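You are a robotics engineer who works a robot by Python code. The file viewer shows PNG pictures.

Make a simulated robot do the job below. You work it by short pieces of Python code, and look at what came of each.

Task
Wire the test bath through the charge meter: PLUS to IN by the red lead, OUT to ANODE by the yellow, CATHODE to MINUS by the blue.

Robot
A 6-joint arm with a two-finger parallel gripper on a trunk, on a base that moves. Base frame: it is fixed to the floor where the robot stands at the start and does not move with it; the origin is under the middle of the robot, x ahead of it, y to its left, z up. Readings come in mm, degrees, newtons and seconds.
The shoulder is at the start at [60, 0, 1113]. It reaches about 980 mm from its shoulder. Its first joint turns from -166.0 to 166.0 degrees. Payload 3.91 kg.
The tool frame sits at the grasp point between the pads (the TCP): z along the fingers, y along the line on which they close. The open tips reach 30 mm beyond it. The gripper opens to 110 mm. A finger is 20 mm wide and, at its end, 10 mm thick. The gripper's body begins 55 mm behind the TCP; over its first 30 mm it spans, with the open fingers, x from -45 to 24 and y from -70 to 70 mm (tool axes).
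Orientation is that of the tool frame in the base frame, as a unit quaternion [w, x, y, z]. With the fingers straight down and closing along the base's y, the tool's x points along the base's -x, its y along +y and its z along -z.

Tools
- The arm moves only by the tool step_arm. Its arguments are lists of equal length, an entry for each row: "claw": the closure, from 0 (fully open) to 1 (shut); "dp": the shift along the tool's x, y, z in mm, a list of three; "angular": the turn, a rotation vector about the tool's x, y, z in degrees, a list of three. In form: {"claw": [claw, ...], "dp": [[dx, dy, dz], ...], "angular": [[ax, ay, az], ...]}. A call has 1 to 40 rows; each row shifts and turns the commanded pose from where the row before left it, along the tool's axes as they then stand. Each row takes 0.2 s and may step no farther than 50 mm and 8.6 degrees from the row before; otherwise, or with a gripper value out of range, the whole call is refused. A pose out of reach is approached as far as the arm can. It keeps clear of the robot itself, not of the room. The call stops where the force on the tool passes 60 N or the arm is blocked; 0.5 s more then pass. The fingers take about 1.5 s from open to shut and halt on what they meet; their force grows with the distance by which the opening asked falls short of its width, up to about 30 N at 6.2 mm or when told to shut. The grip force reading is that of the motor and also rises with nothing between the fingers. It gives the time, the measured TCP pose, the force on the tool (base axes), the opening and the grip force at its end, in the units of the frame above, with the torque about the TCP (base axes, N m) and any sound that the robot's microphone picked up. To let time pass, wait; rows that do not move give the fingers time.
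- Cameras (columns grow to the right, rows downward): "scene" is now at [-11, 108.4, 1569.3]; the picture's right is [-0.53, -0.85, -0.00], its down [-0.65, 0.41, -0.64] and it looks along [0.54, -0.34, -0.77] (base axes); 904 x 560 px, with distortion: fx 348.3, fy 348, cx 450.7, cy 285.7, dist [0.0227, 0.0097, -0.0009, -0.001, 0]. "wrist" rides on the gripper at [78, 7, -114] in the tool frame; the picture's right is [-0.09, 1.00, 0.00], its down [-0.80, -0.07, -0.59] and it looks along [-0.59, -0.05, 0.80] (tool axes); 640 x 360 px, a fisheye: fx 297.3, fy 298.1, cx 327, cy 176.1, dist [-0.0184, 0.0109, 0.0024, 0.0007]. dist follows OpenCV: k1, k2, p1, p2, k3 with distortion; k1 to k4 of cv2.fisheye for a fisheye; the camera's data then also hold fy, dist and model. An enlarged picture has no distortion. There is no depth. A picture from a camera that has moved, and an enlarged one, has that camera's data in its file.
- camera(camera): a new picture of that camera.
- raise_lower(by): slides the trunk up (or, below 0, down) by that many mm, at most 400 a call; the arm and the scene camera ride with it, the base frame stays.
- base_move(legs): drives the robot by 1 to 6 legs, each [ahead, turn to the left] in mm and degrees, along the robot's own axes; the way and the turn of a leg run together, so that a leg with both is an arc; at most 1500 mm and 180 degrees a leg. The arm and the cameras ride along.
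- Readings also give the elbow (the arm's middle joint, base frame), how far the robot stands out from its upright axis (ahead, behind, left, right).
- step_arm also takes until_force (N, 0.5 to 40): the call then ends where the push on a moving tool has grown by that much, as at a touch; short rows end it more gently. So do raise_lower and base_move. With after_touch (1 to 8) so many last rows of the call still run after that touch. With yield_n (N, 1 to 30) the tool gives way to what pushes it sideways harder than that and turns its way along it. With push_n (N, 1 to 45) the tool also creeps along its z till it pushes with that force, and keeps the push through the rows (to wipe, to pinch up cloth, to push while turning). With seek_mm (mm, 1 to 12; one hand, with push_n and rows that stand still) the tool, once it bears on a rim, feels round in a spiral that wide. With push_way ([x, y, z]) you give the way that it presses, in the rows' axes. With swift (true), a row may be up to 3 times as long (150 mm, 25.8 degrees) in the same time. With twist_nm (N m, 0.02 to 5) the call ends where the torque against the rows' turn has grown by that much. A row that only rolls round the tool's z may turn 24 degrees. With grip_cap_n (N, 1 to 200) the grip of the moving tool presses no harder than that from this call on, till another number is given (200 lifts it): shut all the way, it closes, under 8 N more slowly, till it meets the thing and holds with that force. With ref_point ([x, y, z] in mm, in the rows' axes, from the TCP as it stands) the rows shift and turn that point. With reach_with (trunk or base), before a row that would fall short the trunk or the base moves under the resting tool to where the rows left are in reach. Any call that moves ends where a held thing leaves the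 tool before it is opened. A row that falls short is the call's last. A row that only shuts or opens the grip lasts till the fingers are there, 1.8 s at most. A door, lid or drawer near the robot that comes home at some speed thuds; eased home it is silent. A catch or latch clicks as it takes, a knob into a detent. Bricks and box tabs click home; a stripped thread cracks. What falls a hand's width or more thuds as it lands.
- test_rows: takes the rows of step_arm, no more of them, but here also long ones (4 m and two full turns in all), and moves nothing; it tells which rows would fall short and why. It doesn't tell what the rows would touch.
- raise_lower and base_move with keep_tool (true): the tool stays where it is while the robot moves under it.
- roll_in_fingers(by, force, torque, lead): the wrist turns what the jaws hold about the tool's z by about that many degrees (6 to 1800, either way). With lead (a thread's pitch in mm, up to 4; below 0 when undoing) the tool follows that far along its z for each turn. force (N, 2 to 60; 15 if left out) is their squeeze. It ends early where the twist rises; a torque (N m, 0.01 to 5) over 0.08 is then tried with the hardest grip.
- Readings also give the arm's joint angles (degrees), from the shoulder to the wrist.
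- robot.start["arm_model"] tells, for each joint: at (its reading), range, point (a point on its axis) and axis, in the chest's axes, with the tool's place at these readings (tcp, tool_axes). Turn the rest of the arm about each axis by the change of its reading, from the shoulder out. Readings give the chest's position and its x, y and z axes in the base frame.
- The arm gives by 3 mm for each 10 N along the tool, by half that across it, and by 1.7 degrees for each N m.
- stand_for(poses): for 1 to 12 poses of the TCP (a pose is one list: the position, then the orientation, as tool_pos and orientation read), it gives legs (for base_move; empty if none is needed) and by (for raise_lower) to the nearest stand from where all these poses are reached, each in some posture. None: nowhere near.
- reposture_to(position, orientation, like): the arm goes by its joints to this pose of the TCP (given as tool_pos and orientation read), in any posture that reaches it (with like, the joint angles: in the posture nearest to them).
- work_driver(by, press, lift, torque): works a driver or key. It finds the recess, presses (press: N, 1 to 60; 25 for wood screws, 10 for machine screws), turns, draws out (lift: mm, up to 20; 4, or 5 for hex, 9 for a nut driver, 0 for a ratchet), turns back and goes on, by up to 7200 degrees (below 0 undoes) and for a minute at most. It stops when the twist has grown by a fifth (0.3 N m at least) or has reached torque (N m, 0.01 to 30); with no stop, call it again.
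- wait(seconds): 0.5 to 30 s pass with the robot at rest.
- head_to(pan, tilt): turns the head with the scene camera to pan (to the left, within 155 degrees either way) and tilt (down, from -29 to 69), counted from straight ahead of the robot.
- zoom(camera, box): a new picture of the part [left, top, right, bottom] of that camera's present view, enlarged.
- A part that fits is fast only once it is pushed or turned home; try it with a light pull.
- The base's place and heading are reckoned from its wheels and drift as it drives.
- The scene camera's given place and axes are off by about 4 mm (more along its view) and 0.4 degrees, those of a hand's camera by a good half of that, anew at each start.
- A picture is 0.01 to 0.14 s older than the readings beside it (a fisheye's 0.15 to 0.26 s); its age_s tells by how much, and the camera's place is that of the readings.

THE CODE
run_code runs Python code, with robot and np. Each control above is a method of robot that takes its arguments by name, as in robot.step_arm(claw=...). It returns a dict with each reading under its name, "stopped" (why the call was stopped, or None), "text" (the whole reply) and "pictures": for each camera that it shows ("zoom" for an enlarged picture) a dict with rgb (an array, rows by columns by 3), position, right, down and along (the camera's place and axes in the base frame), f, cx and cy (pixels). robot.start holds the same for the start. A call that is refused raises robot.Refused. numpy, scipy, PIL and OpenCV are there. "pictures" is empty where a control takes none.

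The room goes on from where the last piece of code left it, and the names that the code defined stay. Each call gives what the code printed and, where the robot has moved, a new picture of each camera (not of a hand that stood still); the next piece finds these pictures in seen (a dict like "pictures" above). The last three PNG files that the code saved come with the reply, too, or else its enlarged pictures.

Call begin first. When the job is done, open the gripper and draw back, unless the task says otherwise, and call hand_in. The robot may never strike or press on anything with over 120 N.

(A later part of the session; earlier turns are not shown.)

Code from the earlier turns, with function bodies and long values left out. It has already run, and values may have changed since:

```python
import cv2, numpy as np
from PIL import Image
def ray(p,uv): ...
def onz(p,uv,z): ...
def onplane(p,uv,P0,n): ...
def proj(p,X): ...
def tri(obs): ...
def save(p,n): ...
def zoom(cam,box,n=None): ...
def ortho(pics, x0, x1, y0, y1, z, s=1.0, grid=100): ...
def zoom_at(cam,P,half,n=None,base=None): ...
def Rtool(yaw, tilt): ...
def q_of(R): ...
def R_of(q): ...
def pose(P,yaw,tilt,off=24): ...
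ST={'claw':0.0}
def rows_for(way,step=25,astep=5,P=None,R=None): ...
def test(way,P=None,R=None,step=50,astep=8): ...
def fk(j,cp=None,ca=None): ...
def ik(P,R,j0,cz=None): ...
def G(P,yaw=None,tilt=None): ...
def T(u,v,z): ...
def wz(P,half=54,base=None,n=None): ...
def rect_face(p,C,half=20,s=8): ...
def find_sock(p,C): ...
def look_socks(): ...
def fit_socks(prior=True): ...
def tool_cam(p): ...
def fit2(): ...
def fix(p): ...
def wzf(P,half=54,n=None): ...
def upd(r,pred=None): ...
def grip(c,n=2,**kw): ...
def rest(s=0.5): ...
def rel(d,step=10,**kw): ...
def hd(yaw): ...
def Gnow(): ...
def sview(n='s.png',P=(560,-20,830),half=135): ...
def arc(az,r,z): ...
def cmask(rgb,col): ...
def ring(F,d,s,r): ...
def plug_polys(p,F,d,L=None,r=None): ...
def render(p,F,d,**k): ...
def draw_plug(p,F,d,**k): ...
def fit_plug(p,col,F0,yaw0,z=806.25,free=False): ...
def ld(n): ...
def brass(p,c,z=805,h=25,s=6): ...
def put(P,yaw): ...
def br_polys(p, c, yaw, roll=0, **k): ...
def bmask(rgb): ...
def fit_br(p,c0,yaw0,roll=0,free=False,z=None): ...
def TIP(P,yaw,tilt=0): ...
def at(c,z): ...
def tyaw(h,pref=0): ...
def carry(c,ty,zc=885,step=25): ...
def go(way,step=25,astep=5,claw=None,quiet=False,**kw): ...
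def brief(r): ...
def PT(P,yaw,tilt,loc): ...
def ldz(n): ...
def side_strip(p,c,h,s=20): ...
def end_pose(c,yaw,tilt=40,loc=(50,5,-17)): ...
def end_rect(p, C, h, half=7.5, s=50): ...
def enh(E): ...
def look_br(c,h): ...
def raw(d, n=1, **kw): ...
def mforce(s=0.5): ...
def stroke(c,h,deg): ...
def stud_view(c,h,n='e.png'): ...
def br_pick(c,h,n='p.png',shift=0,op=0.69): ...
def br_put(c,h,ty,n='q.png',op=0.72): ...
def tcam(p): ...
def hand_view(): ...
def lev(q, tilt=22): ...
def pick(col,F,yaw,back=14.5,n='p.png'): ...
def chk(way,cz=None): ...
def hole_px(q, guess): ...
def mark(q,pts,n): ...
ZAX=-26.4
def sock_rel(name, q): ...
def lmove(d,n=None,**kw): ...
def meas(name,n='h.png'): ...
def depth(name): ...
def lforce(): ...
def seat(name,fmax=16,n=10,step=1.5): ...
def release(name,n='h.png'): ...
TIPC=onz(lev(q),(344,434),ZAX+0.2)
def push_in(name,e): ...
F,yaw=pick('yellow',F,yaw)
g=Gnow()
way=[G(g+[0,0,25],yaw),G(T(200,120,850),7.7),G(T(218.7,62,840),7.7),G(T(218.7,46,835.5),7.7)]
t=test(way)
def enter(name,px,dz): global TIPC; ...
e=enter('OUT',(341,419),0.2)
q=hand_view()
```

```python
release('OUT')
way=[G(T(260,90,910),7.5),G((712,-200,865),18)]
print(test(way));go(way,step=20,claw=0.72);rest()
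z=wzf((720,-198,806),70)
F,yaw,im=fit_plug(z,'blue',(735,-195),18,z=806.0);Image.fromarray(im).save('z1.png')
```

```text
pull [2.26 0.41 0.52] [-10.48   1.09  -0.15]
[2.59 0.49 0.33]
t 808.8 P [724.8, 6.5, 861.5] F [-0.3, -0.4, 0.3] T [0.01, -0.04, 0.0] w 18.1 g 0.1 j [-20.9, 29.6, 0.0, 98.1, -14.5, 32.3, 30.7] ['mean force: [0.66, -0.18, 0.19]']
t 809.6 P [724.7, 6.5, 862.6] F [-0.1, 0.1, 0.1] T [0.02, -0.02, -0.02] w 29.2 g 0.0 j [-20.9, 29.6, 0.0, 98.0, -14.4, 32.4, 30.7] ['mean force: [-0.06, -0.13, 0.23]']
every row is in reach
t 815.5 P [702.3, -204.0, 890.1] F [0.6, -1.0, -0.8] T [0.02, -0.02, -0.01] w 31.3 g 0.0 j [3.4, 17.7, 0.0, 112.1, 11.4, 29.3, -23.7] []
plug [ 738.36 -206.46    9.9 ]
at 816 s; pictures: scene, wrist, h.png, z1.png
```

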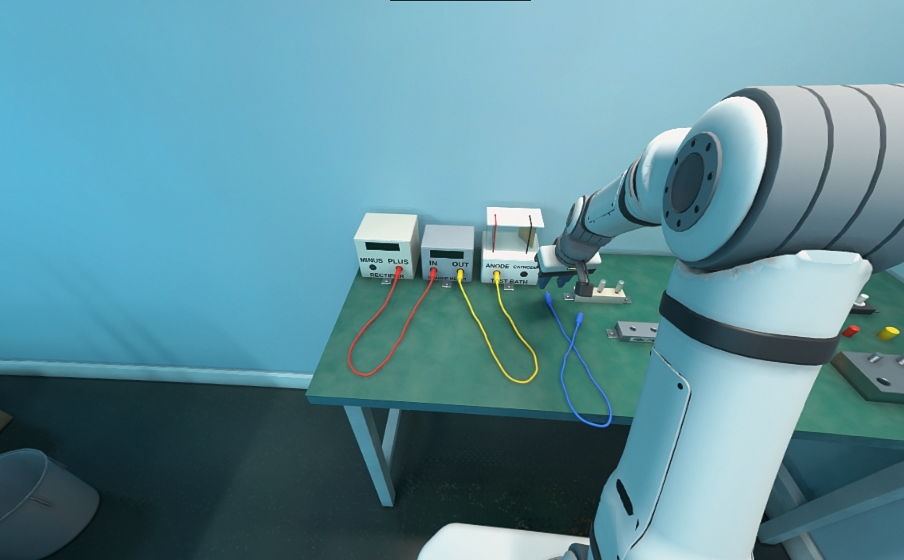

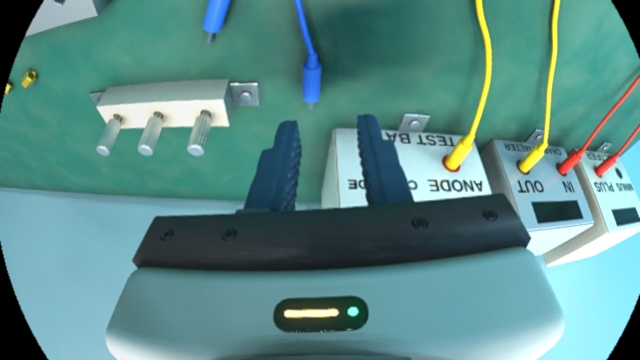

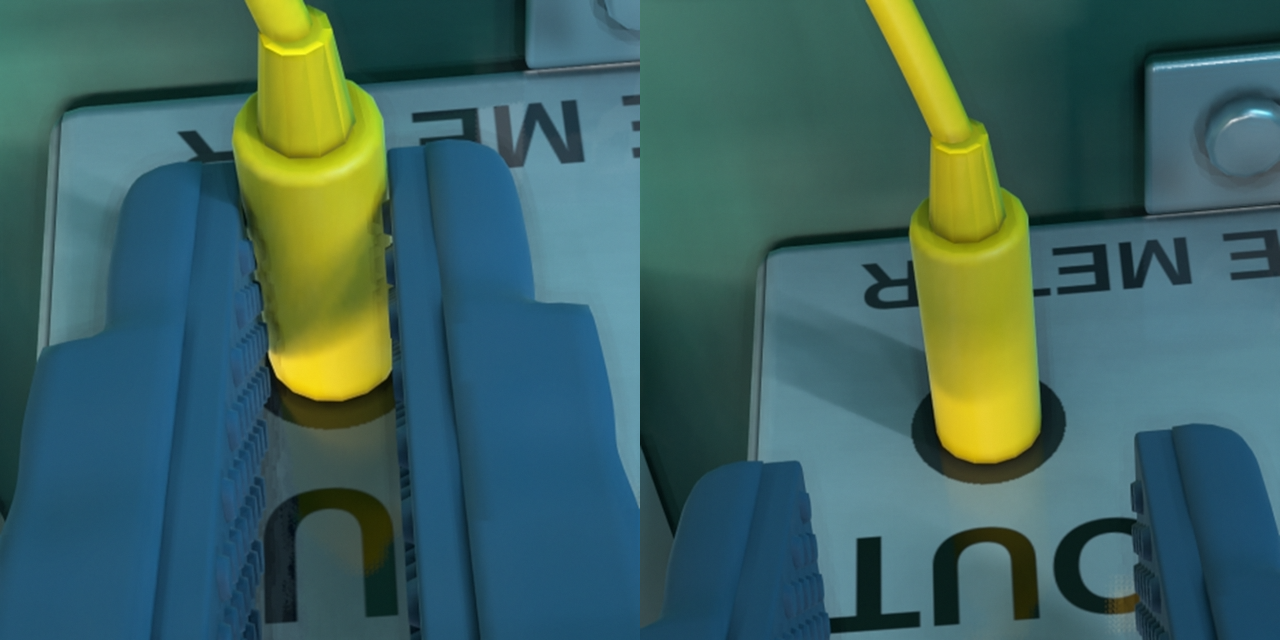

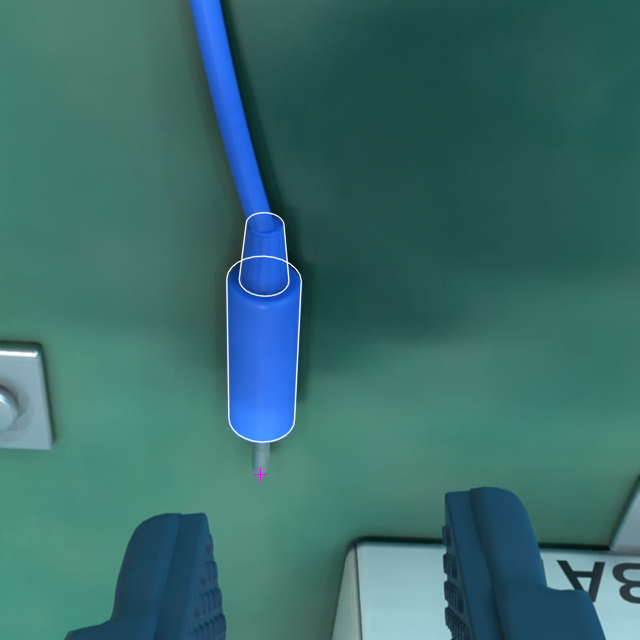

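```python
F,yaw=pick('blue',F,yaw,back=15.0)
assert 10<ST['r']['width']<12.5
g=Gnow()
way=[G(g+[0,0,25],yaw),G(T(400,54,838),7.7),G(T(374,47,835.5),7.7)]
t=test(way);print(t)
if 'every row' in t:
    go(way,step=6,astep=2);rest()
    q=hand_view();Image.fromarray(np.hstack([ST['hv0']['rgb'],q['rgb']])).save('p2.png')
```

```text
plug [ 739.61 -206.31    9.77]
touch [ 725.23 -208.87  804.65]
[-0.06  0.03  0.1 ]
t 822.4 P [714.1, -210.5, 832.4] F [0.2, -0.5, 0.8] T [-0.01, -0.01, 0.01] w 10.8 g 29.5 j [2.8, 24.0, 0.0, 113.3, 6.1, 21.0, -10.9] ['mean force: [-0.15, -0.17, -0.08]']
[ 0.24 -0.25 -0.17]
every row is in reach
t 826.6 P [712.3, -151.8, 861.7] F [-0.3, 0.1, -0.2] T [-0.01, -0.01, 0.04] w 10.8 g 30.5 j [-4.6, 21.8, 0.0, 111.3, -3.4, 24.7, 6.6] []
at 828 s; pictures: scene, wrist, p.png, p2.png
```

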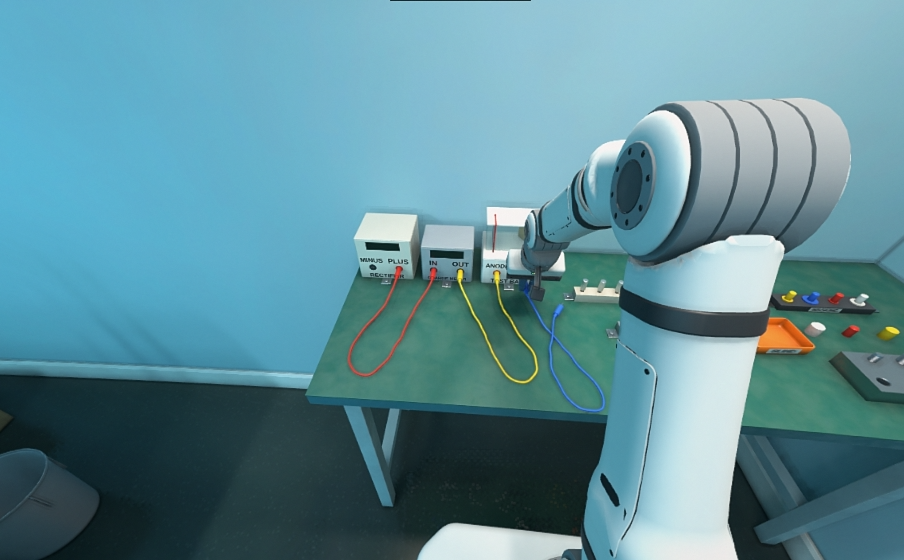

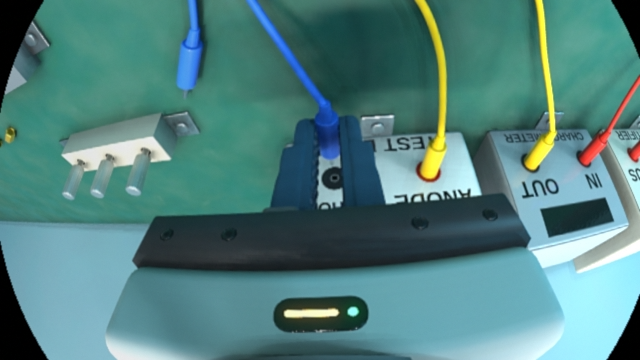

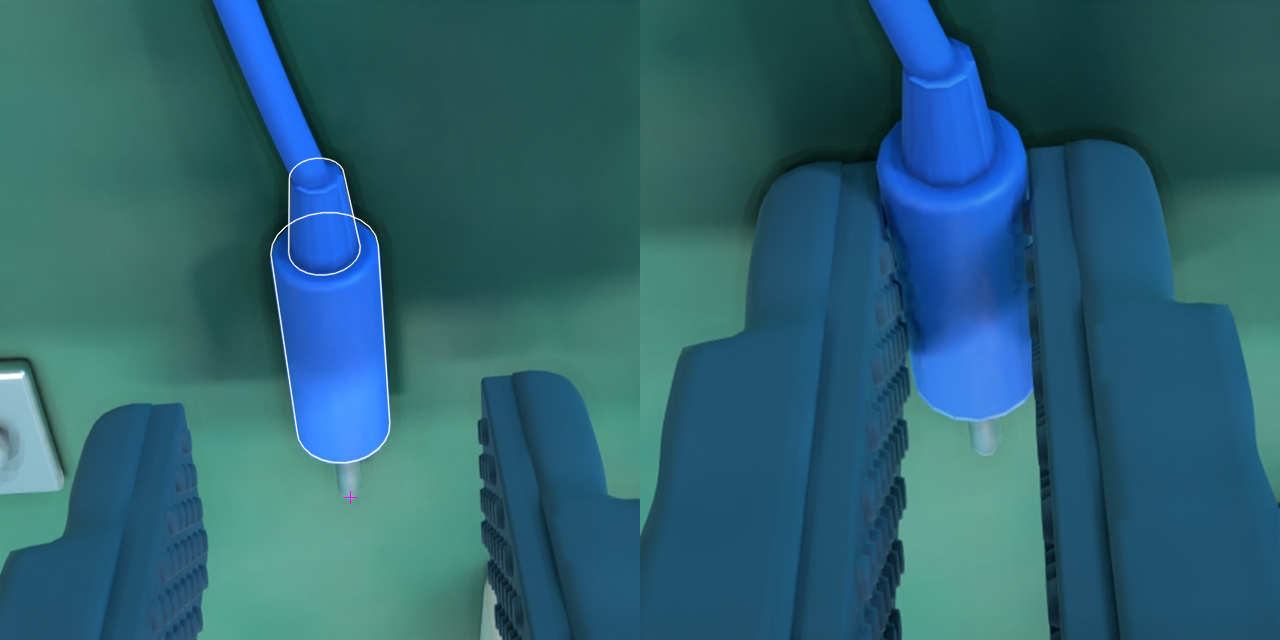

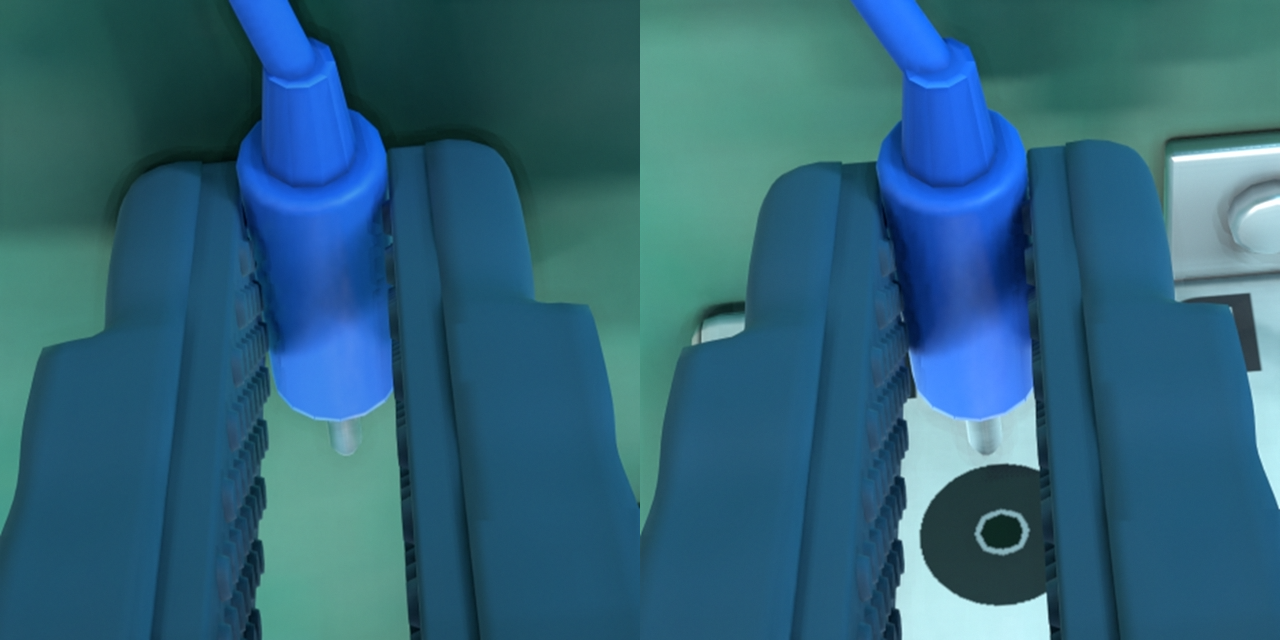

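```python
e=enter('CATHODE',(346,437),0.2)
push_in('CATHODE',e)
```

```text
[ 37.23  -0.05 -26.2 ]
pred [20.77  0.01 -0.42] seen [20.77  0.45 -1.25] px [16. 95.] F [-0.22 -0.25  0.26]
pred [13.5  -1.87  0.62] seen [13.5  -1.26 -1.42] px [-4. 60.] F [ 0.1  -0.27  0.  ]
pred [ 8.73 -1.25  0.47] seen [ 8.73  0.41 -0.89] px [ 9. 39.] F [-0.3   0.29  0.03]
t 837.0 P [736.2, -146.9, 860.9] F [-3.9, -0.6, -0.1] T [-0.03, 0.07, -0.03] w 10.8 g 29.4 j [-4.4, 24.8, 0.0, 106.4, -3.1, 26.7, 6.2] []
[-3.55 -1.1   0.35] [-2.88 -0.51  0.14]
at 838 s; pictures: scene, wrist, h.png, h2.png
```

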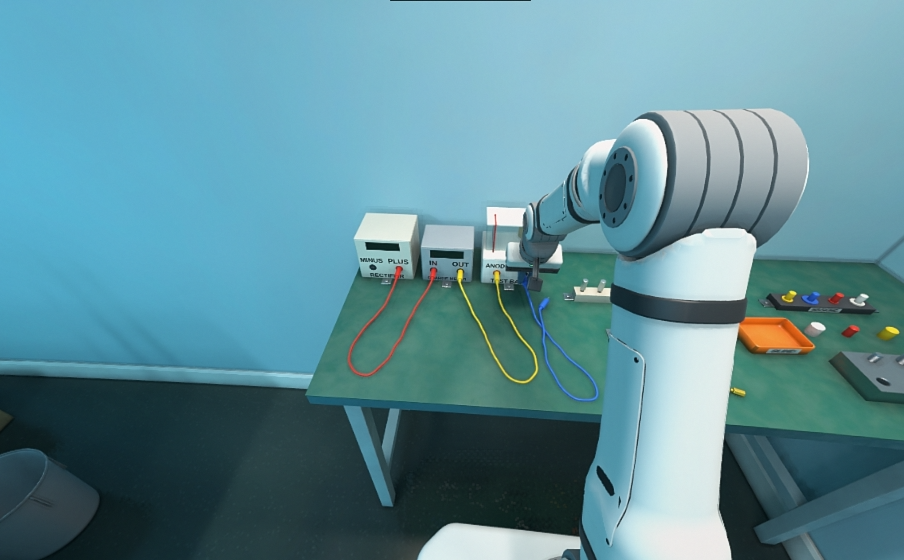

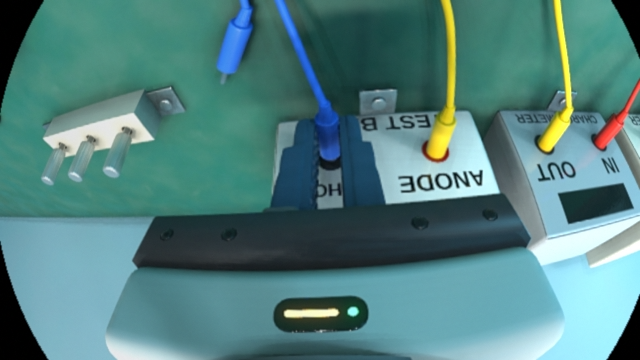

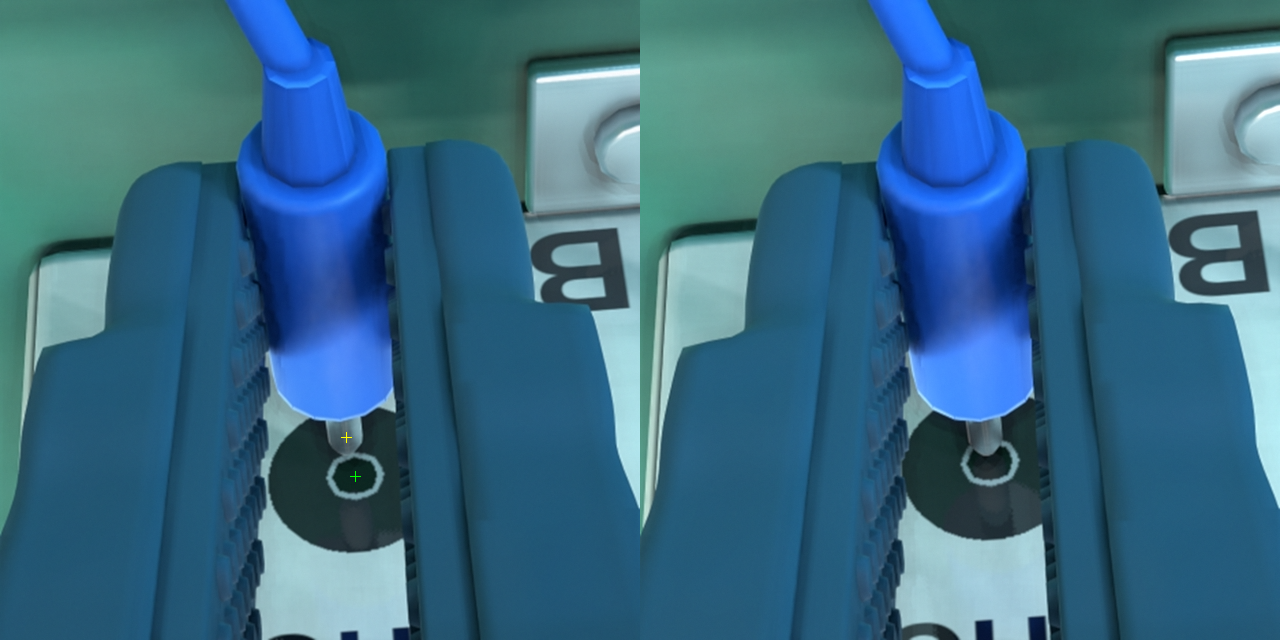

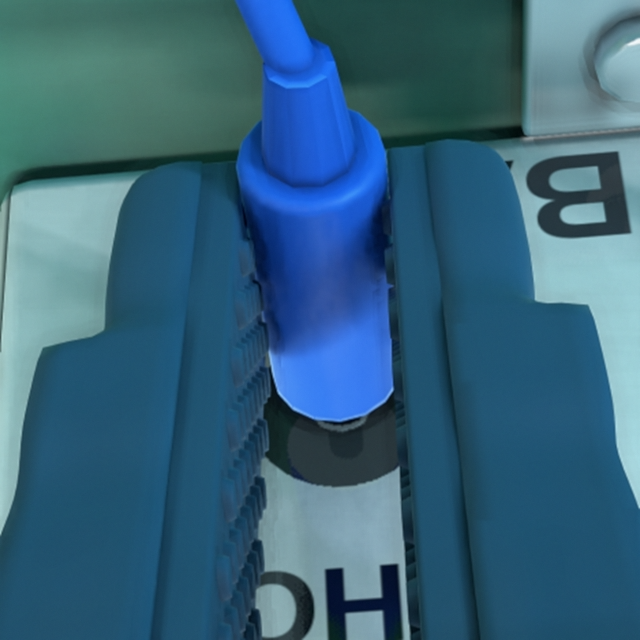

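```python
seat('CATHODE',fmax=17,n=14)
q=hand_view();save(q,'h.png')
```

```text
depth [-3.67 -1.69  0.53] F [-3.03 -1.14  0.23] []
depth [-4.27 -0.5   0.29] F [-3.94 -0.31  0.52] []
depth [-4.61 -0.28  0.25] F [-5.98  1.27  0.82] []
depth [-5.53 -0.41 -0.71] F [-8.01 -0.55  1.  ] []
depth [-7.17 -0.85  0.41] F [-10.66   1.06   1.45] []
depth [-7.85 -1.04  0.66] F [-11.87  -0.75   1.37] []
depth [-9.33 -0.65  0.8 ] F [-8.78 -1.2  -1.37] []
depth [-9.68 -0.36 -0.52] F [-9.57 -0.82  0.87] []
depth [-9.78 -0.3  -0.95] F [-15.86   0.63   0.59] []
depth [-9.74 -0.34 -1.02] F [-18.17  -1.65   1.12] []
at 849 s; pictures: scene, wrist, h.png
```

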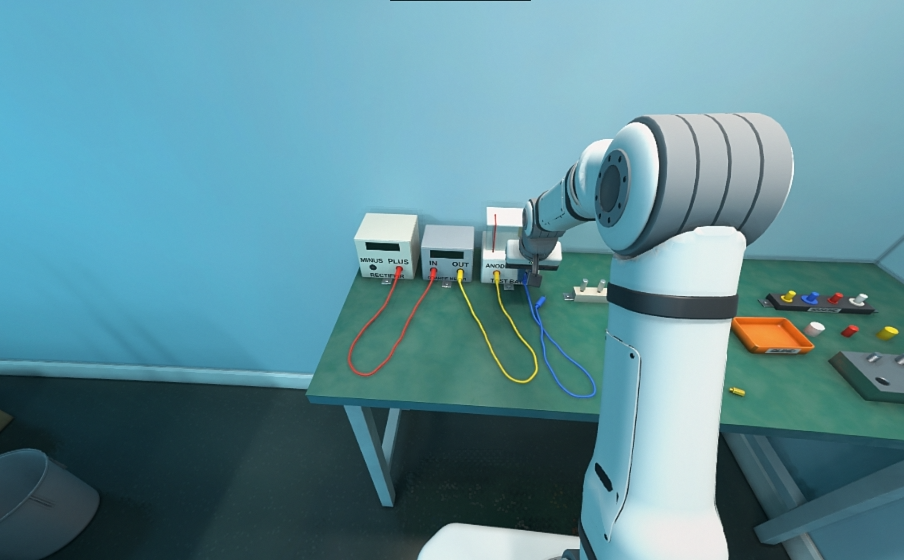

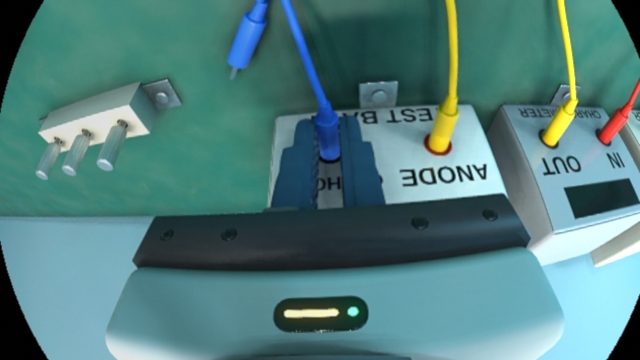

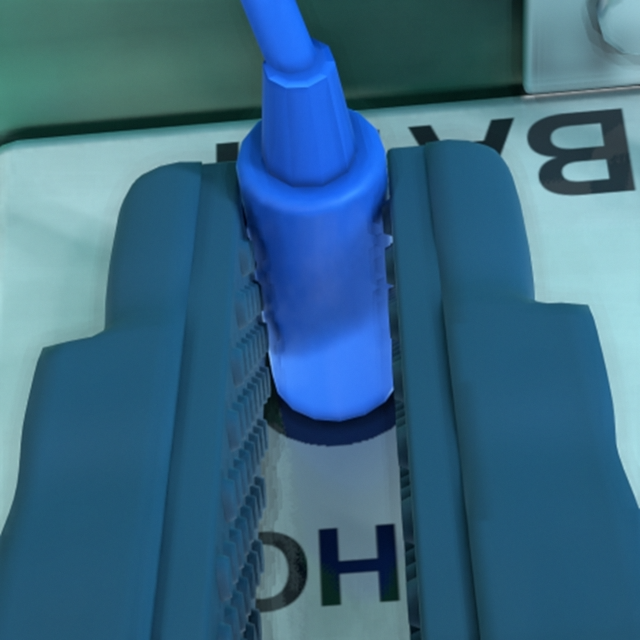

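```python
p=onz(seen['scene'],(544,297),806);print(p)
release('CATHODE')
way=[G(T(390,70,900),7.5),G(at(p-hd(-15)*30,870),-15)]
print(test(way));go(way,step=15,claw=0.78);rest()
z=wzf(p-hd(-15)*25,95)
F,yaw,im=fit_plug(z,'blue',p,-15,z=806.0);Image.fromarray(im).save('z1.png')
zoom_at('scene',(660,-190,810),55,'s1.png');
```

```text
[ 731.11 -203.64  806.  ]
pull [ 4.51  0.26 -1.08] [-9.05 -0.3  -0.99]
[ 2.61 -0.21 -1.38]
t 856.9 P [742.6, -147.4, 862.7] F [0.8, -0.1, 0.1] T [0.01, 0.0, -0.01] w 18.0 g 0.0 j [-4.4, 25.3, 0.0, 105.4, -2.9, 27.1, 5.9] ['mean force: [1.12, -0.07, -0.46]']
t 857.7 P [742.8, -147.4, 862.4] F [-0.9, -0.5, -0.2] T [-0.02, -0.02, 0.0] w 28.9 g 0.0 j [-4.4, 25.4, 0.0, 105.3, -2.9, 27.0, 5.9] ['mean force: [0.22, -0.35, -0.41]']
every row is in reach
t 862.7 P [690.6, -191.9, 895.9] F [0.4, -0.1, 0.3] T [0.0, -0.01, 0.02] w 24.1 g 0.0 j [-3.8, 16.5, 0.0, 112.8, -18.3, 31.8, 39.3] []
plug [ 723.93 -197.5   -25.67]
at 863 s; pictures: scene, wrist, h.png, z1.png, s1.png
```

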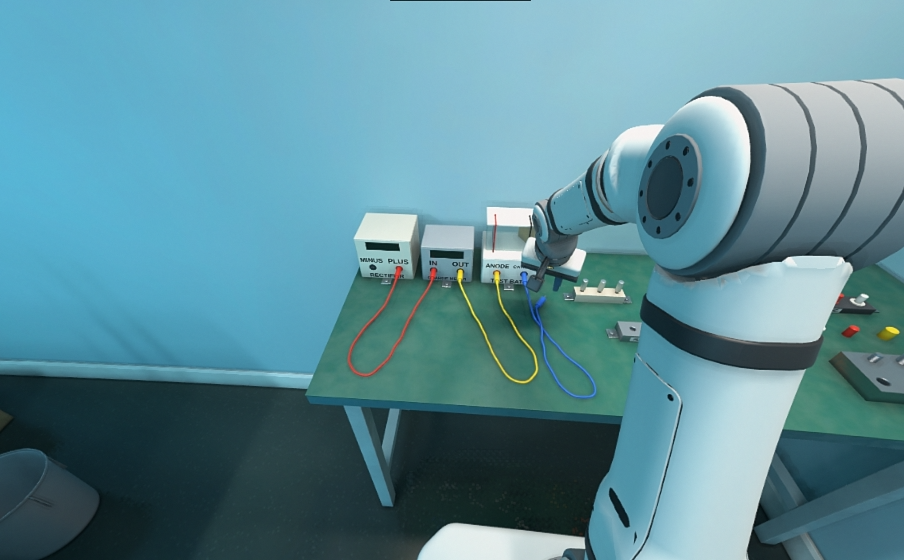

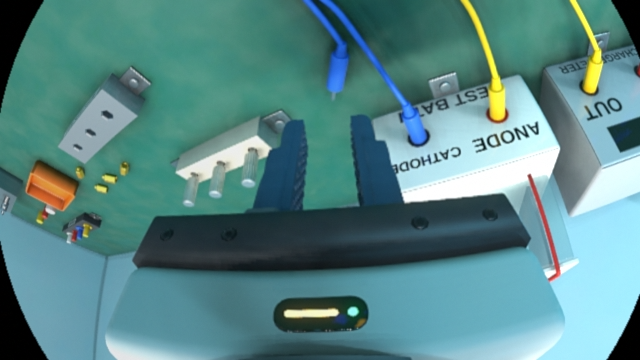

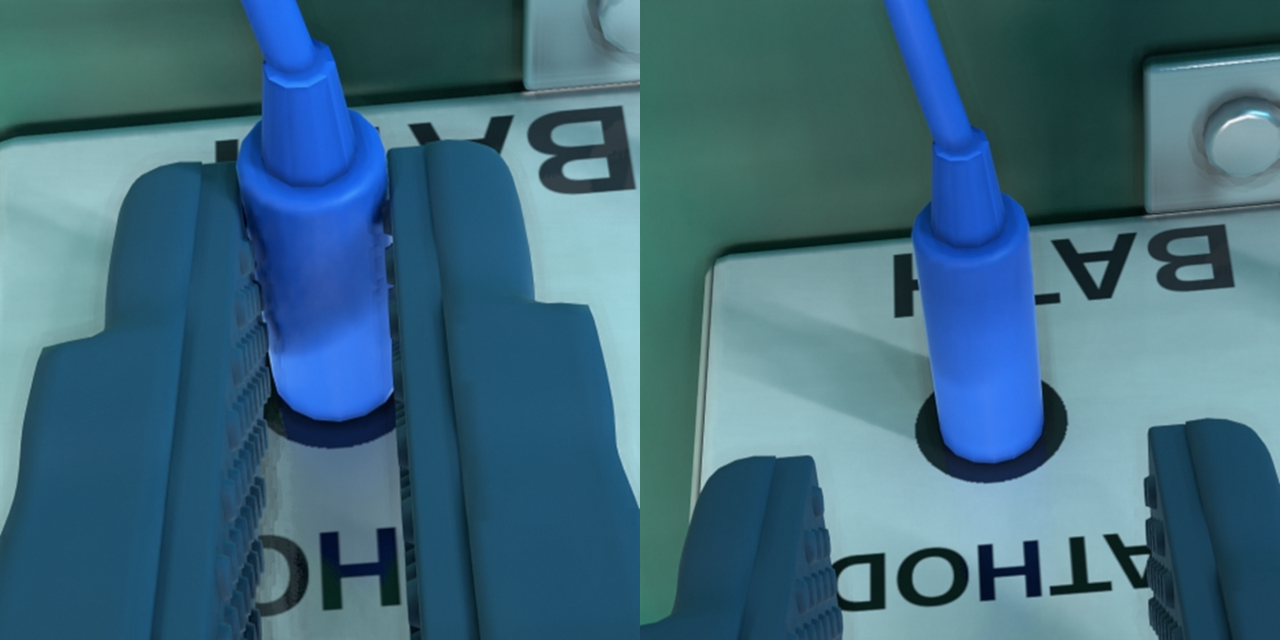

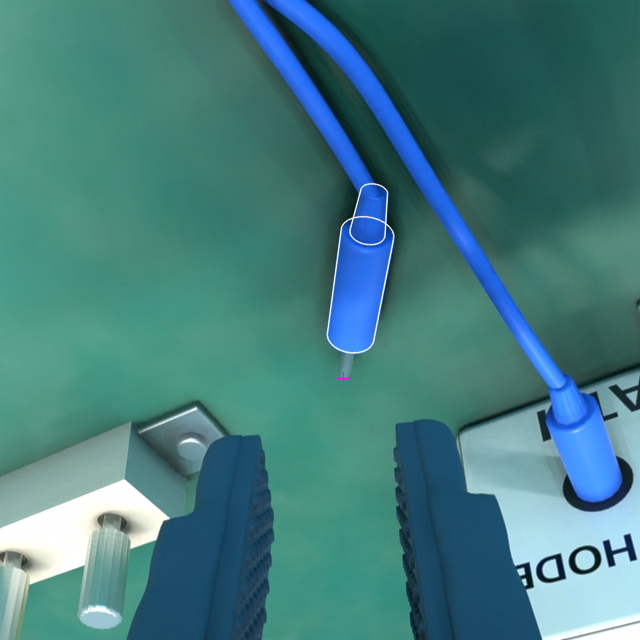

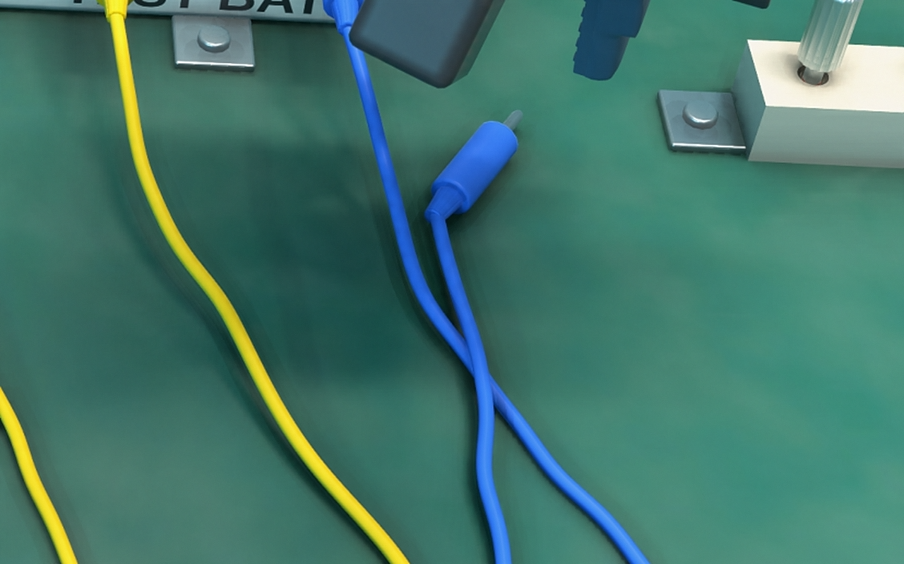

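```python
grip(0.80,n=1)
F,yaw=pick('blue',F,yaw,back=14.8)
assert 10<ST['r']['width']<12.5
g=Gnow()
way=[G(g+[0,-2,20],yaw),G((695,-205,880),-18,26),G((665,-215,980),-5,34),G((640,-205,1100),5,42)]
t=test(way);print(t)
if 'every row' in t:
    go(way,step=8,astep=2);sview('s1.png',(600,-100,850),140)
```

```text
t 864.0 P [690.7, -191.9, 895.7] F [1.2, 0.7, 0.0] T [0.0, -0.03, 0.01] w 22.0 g 0.2 j [-3.8, 16.5, 0.0, 112.8, -18.3, 31.8, 39.3] ['mean force: [-0.12, -0.14, -0.23]']
plug [ 725.08 -197.49  -25.67]
touch [ 713.96 -189.02  805.64]
[-0.24  0.04 -0.19]
t 870.8 P [702.3, -184.6, 832.1] F [0.5, -0.5, 0.0] T [0.02, 0.02, -0.01] w 11.2 g 29.8 j [-5.7, 24.6, 0.0, 112.2, -28.6, 28.5, 61.6] ['mean force: [0.17, -0.03, -0.05]']
[ 0.06  0.06 -0.21]
every row is in reach
t 880.5 P [621.3, -208.1, 1120.1] F [-0.2, 0.1, 0.4] T [0.03, 0.03, -0.01] w 11.2 g 30.5 j [0.3, -12.0, 0.0, 114.9, -1.6, 35.0, 2.5] []
at 881 s; pictures: scene, wrist, p.png, s1.png
```

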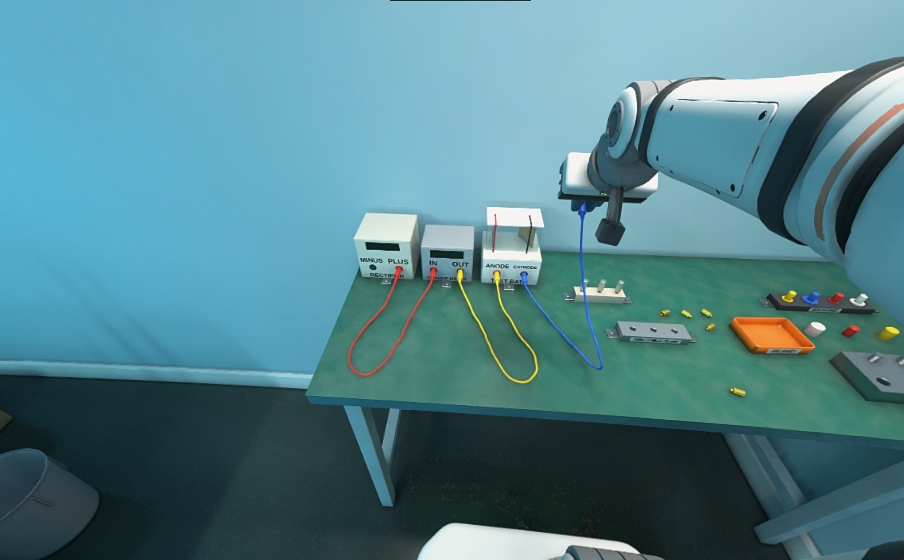

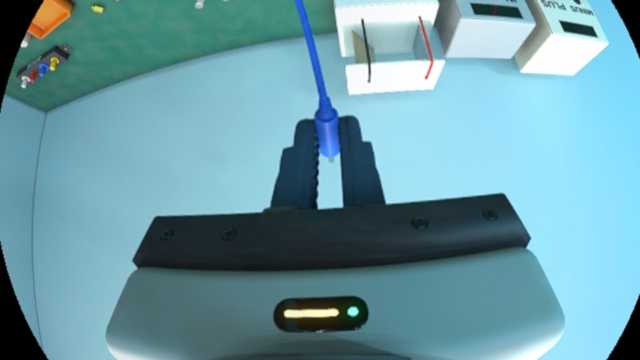

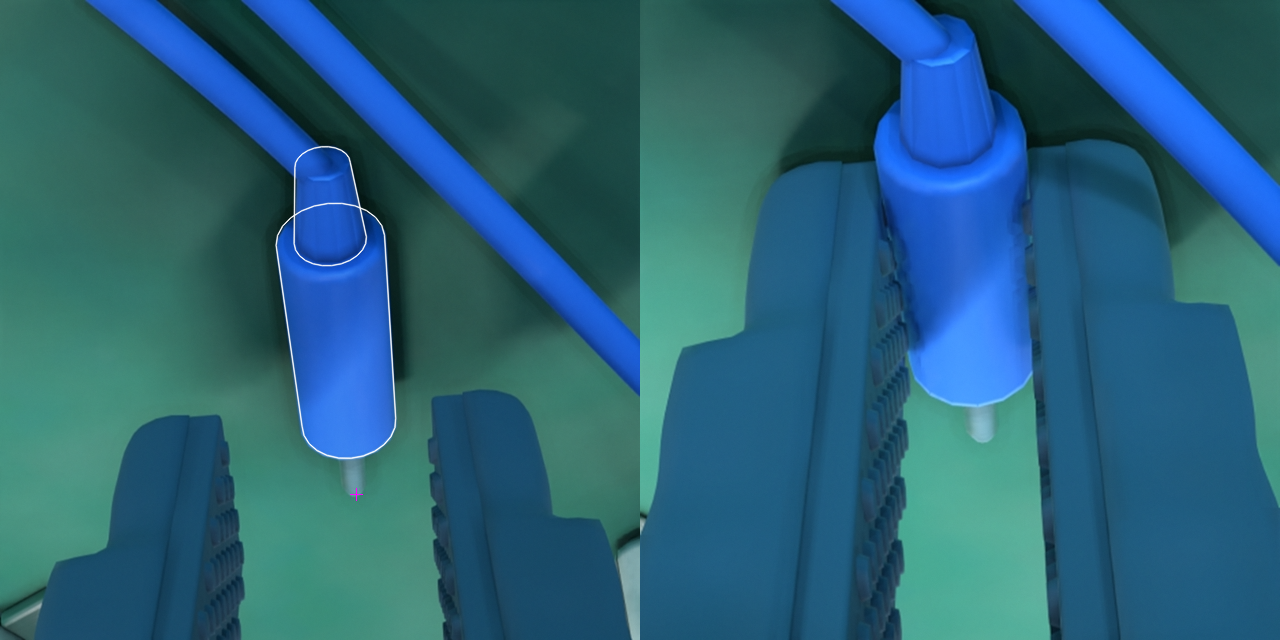

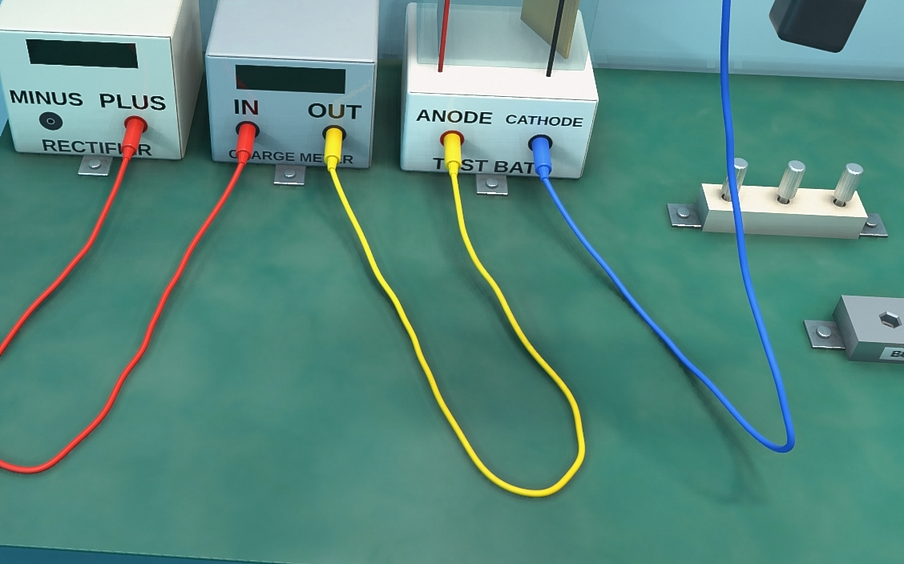

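```python
way=[G(T(405,135,1230),7,45),G(T(370,135,1345),7,46),G(T(290,140,1350),10,46),G(T(200,145,1325),14,46)]
t=test(way);print(t)
if 'every row' in t:
    go(way,step=9,astep=2);sview('s1.png',(620,-20,880),150)
```

```text
every row is in reach
t 892.1 P [581.1, 5.4, 1344.5] F [-0.4, -0.4, -0.5] T [0.04, 0.01, 0.04] w 11.2 g 30.0 j [-32.5, -2.0, 0.0, 71.2, -19.1, 69.1, 25.2] []
at 893 s; pictures: scene, wrist, s1.png
```

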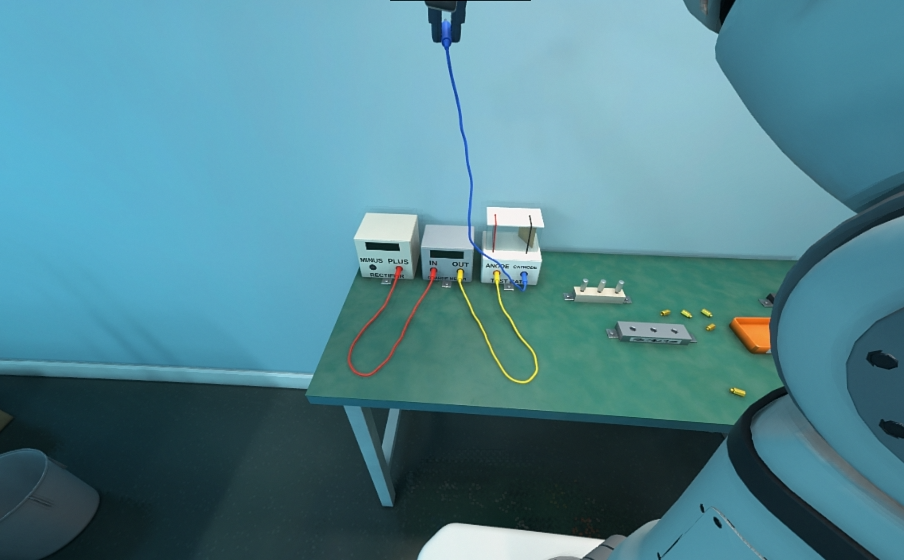

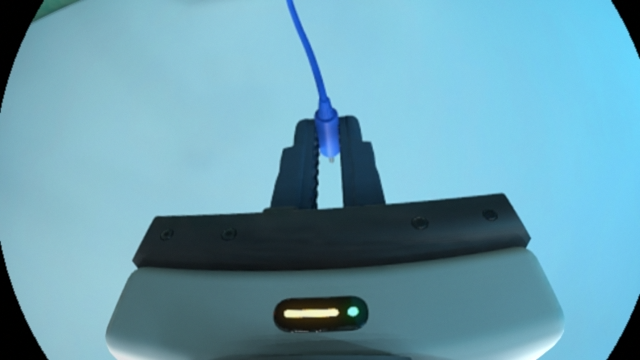

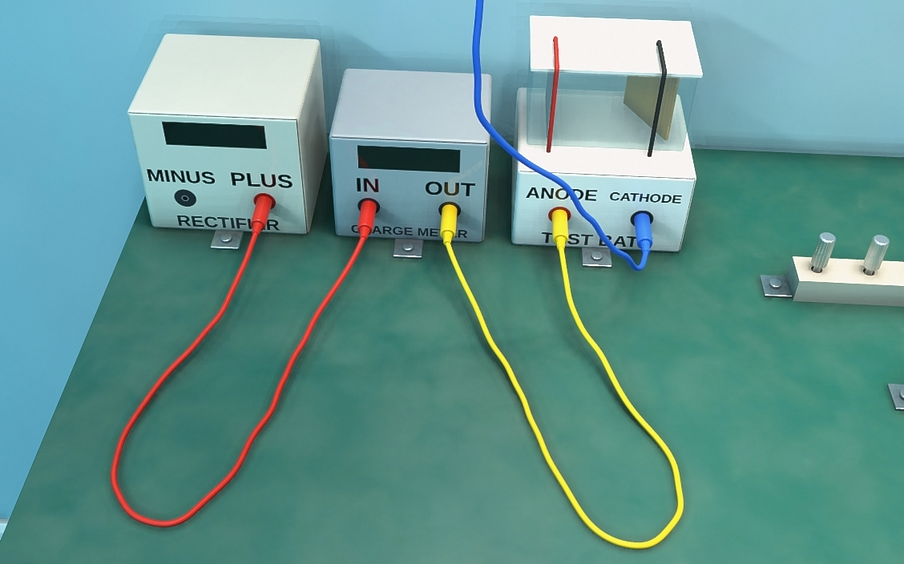

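```python
way=[G(T(160,205,1230),14,44),G(T(90,210,1100),14,38),G(T(25,150,980),10,30),G(T(3,85,890),8,23),G(T(0,62,845),7.7,22),G(T(0,47,835.5),7.7,22)]
t=test(way);print(t)
if 'every row' in t:
    go(way,step=8,astep=2);sview('s1.png',(600,0,830),150)
    q=hand_view();Image.fromarray(np.hstack([ST['hv0']['rgb'],q['rgb']])).save('p2.png')
```

```text
every row is in reach
t 909.3 P [662.9, 218.8, 859.5] F [-0.4, -0.7, -0.3] T [0.01, 0.03, 0.0] w 11.2 g 30.3 j [-41.0, 40.1, 0.0, 79.4, -19.9, 45.0, 51.8] []
at 910 s; pictures: scene, wrist, s1.png, p2.png
```

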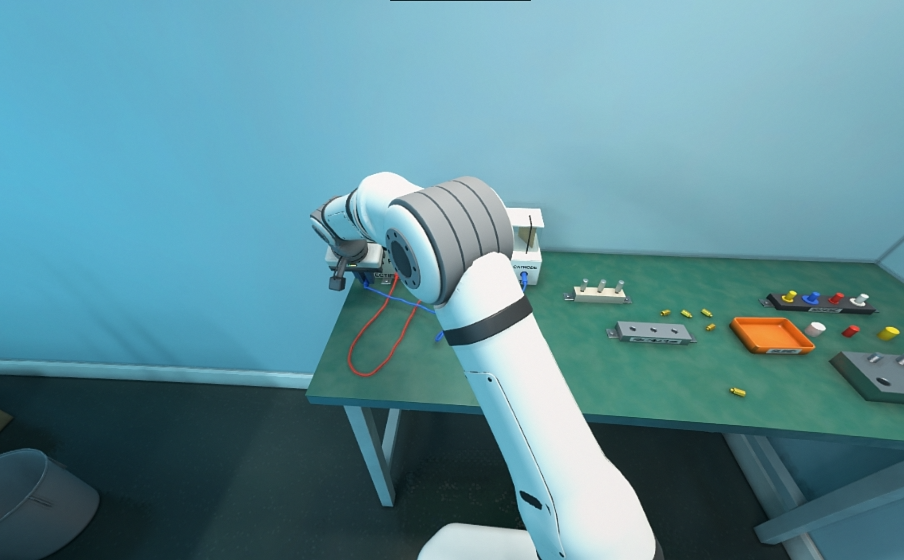

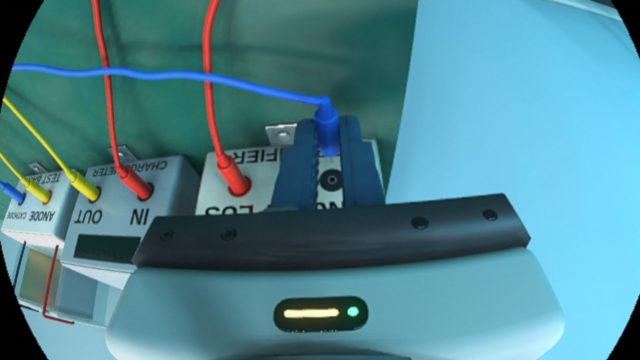

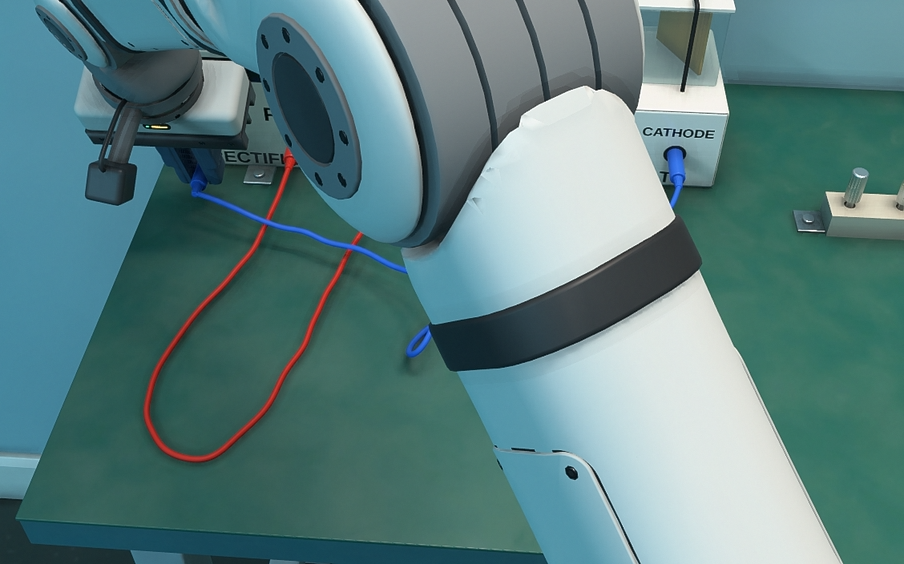

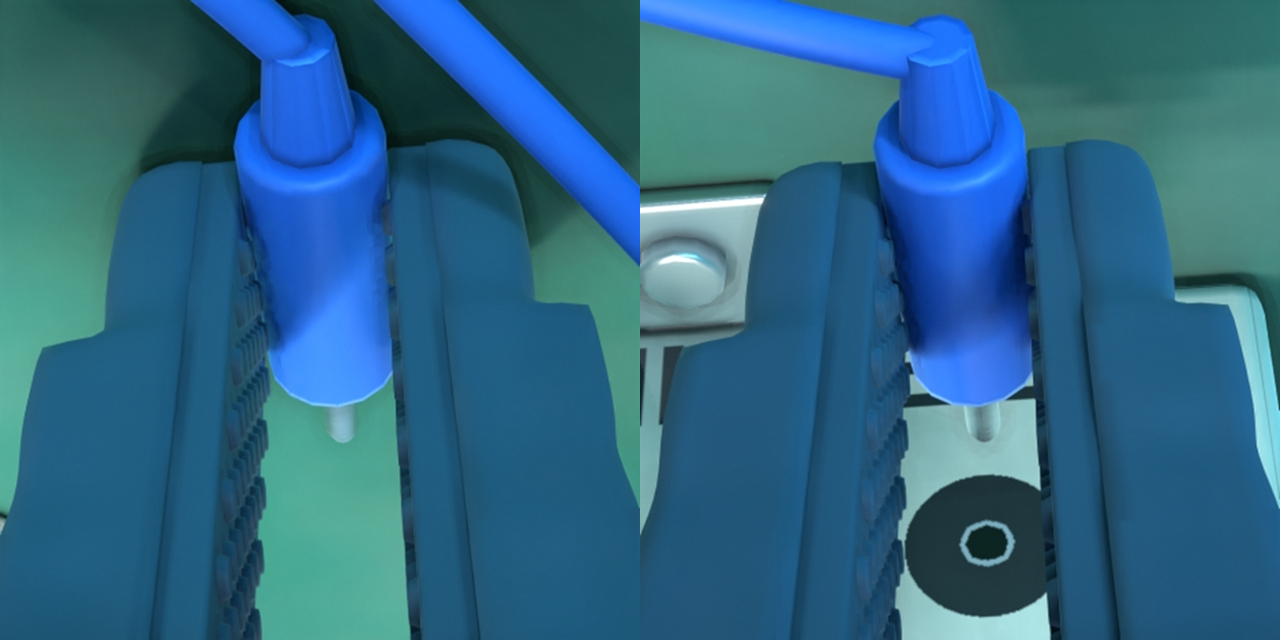

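```python
e=enter('MINUS',(342,424),0.2)
push_in('MINUS',e)
```

```text
[ 34.88  -0.29 -26.2 ]
pred [22.39 -0.42  1.84] seen [22.39 -1.    0.45] px [  5. 119.] F [-0.07 -0.06 -0.13]
pred [12.81  1.27 -0.53] seen [12.81  0.78 -1.48] px [15. 56.] F [-0.19 -0.3  -0.26]
pred [9.11 1.26 1.05] seen [9.11 0.3  0.33] px [ 9. 52.] F [-0.18  0.23  0.24]
t 917.4 P [688.1, 221.6, 863.1] F [-3.3, -0.2, -0.8] T [0.01, 0.13, -0.02] w 11.2 g 29.8 j [-39.5, 42.9, 0.0, 74.0, -18.2, 47.4, 48.6] []
[-2.97  0.86 -0.65] [-4.44  0.14 -1.04]
at 918 s; pictures: scene, wrist, h.png, h2.png
```

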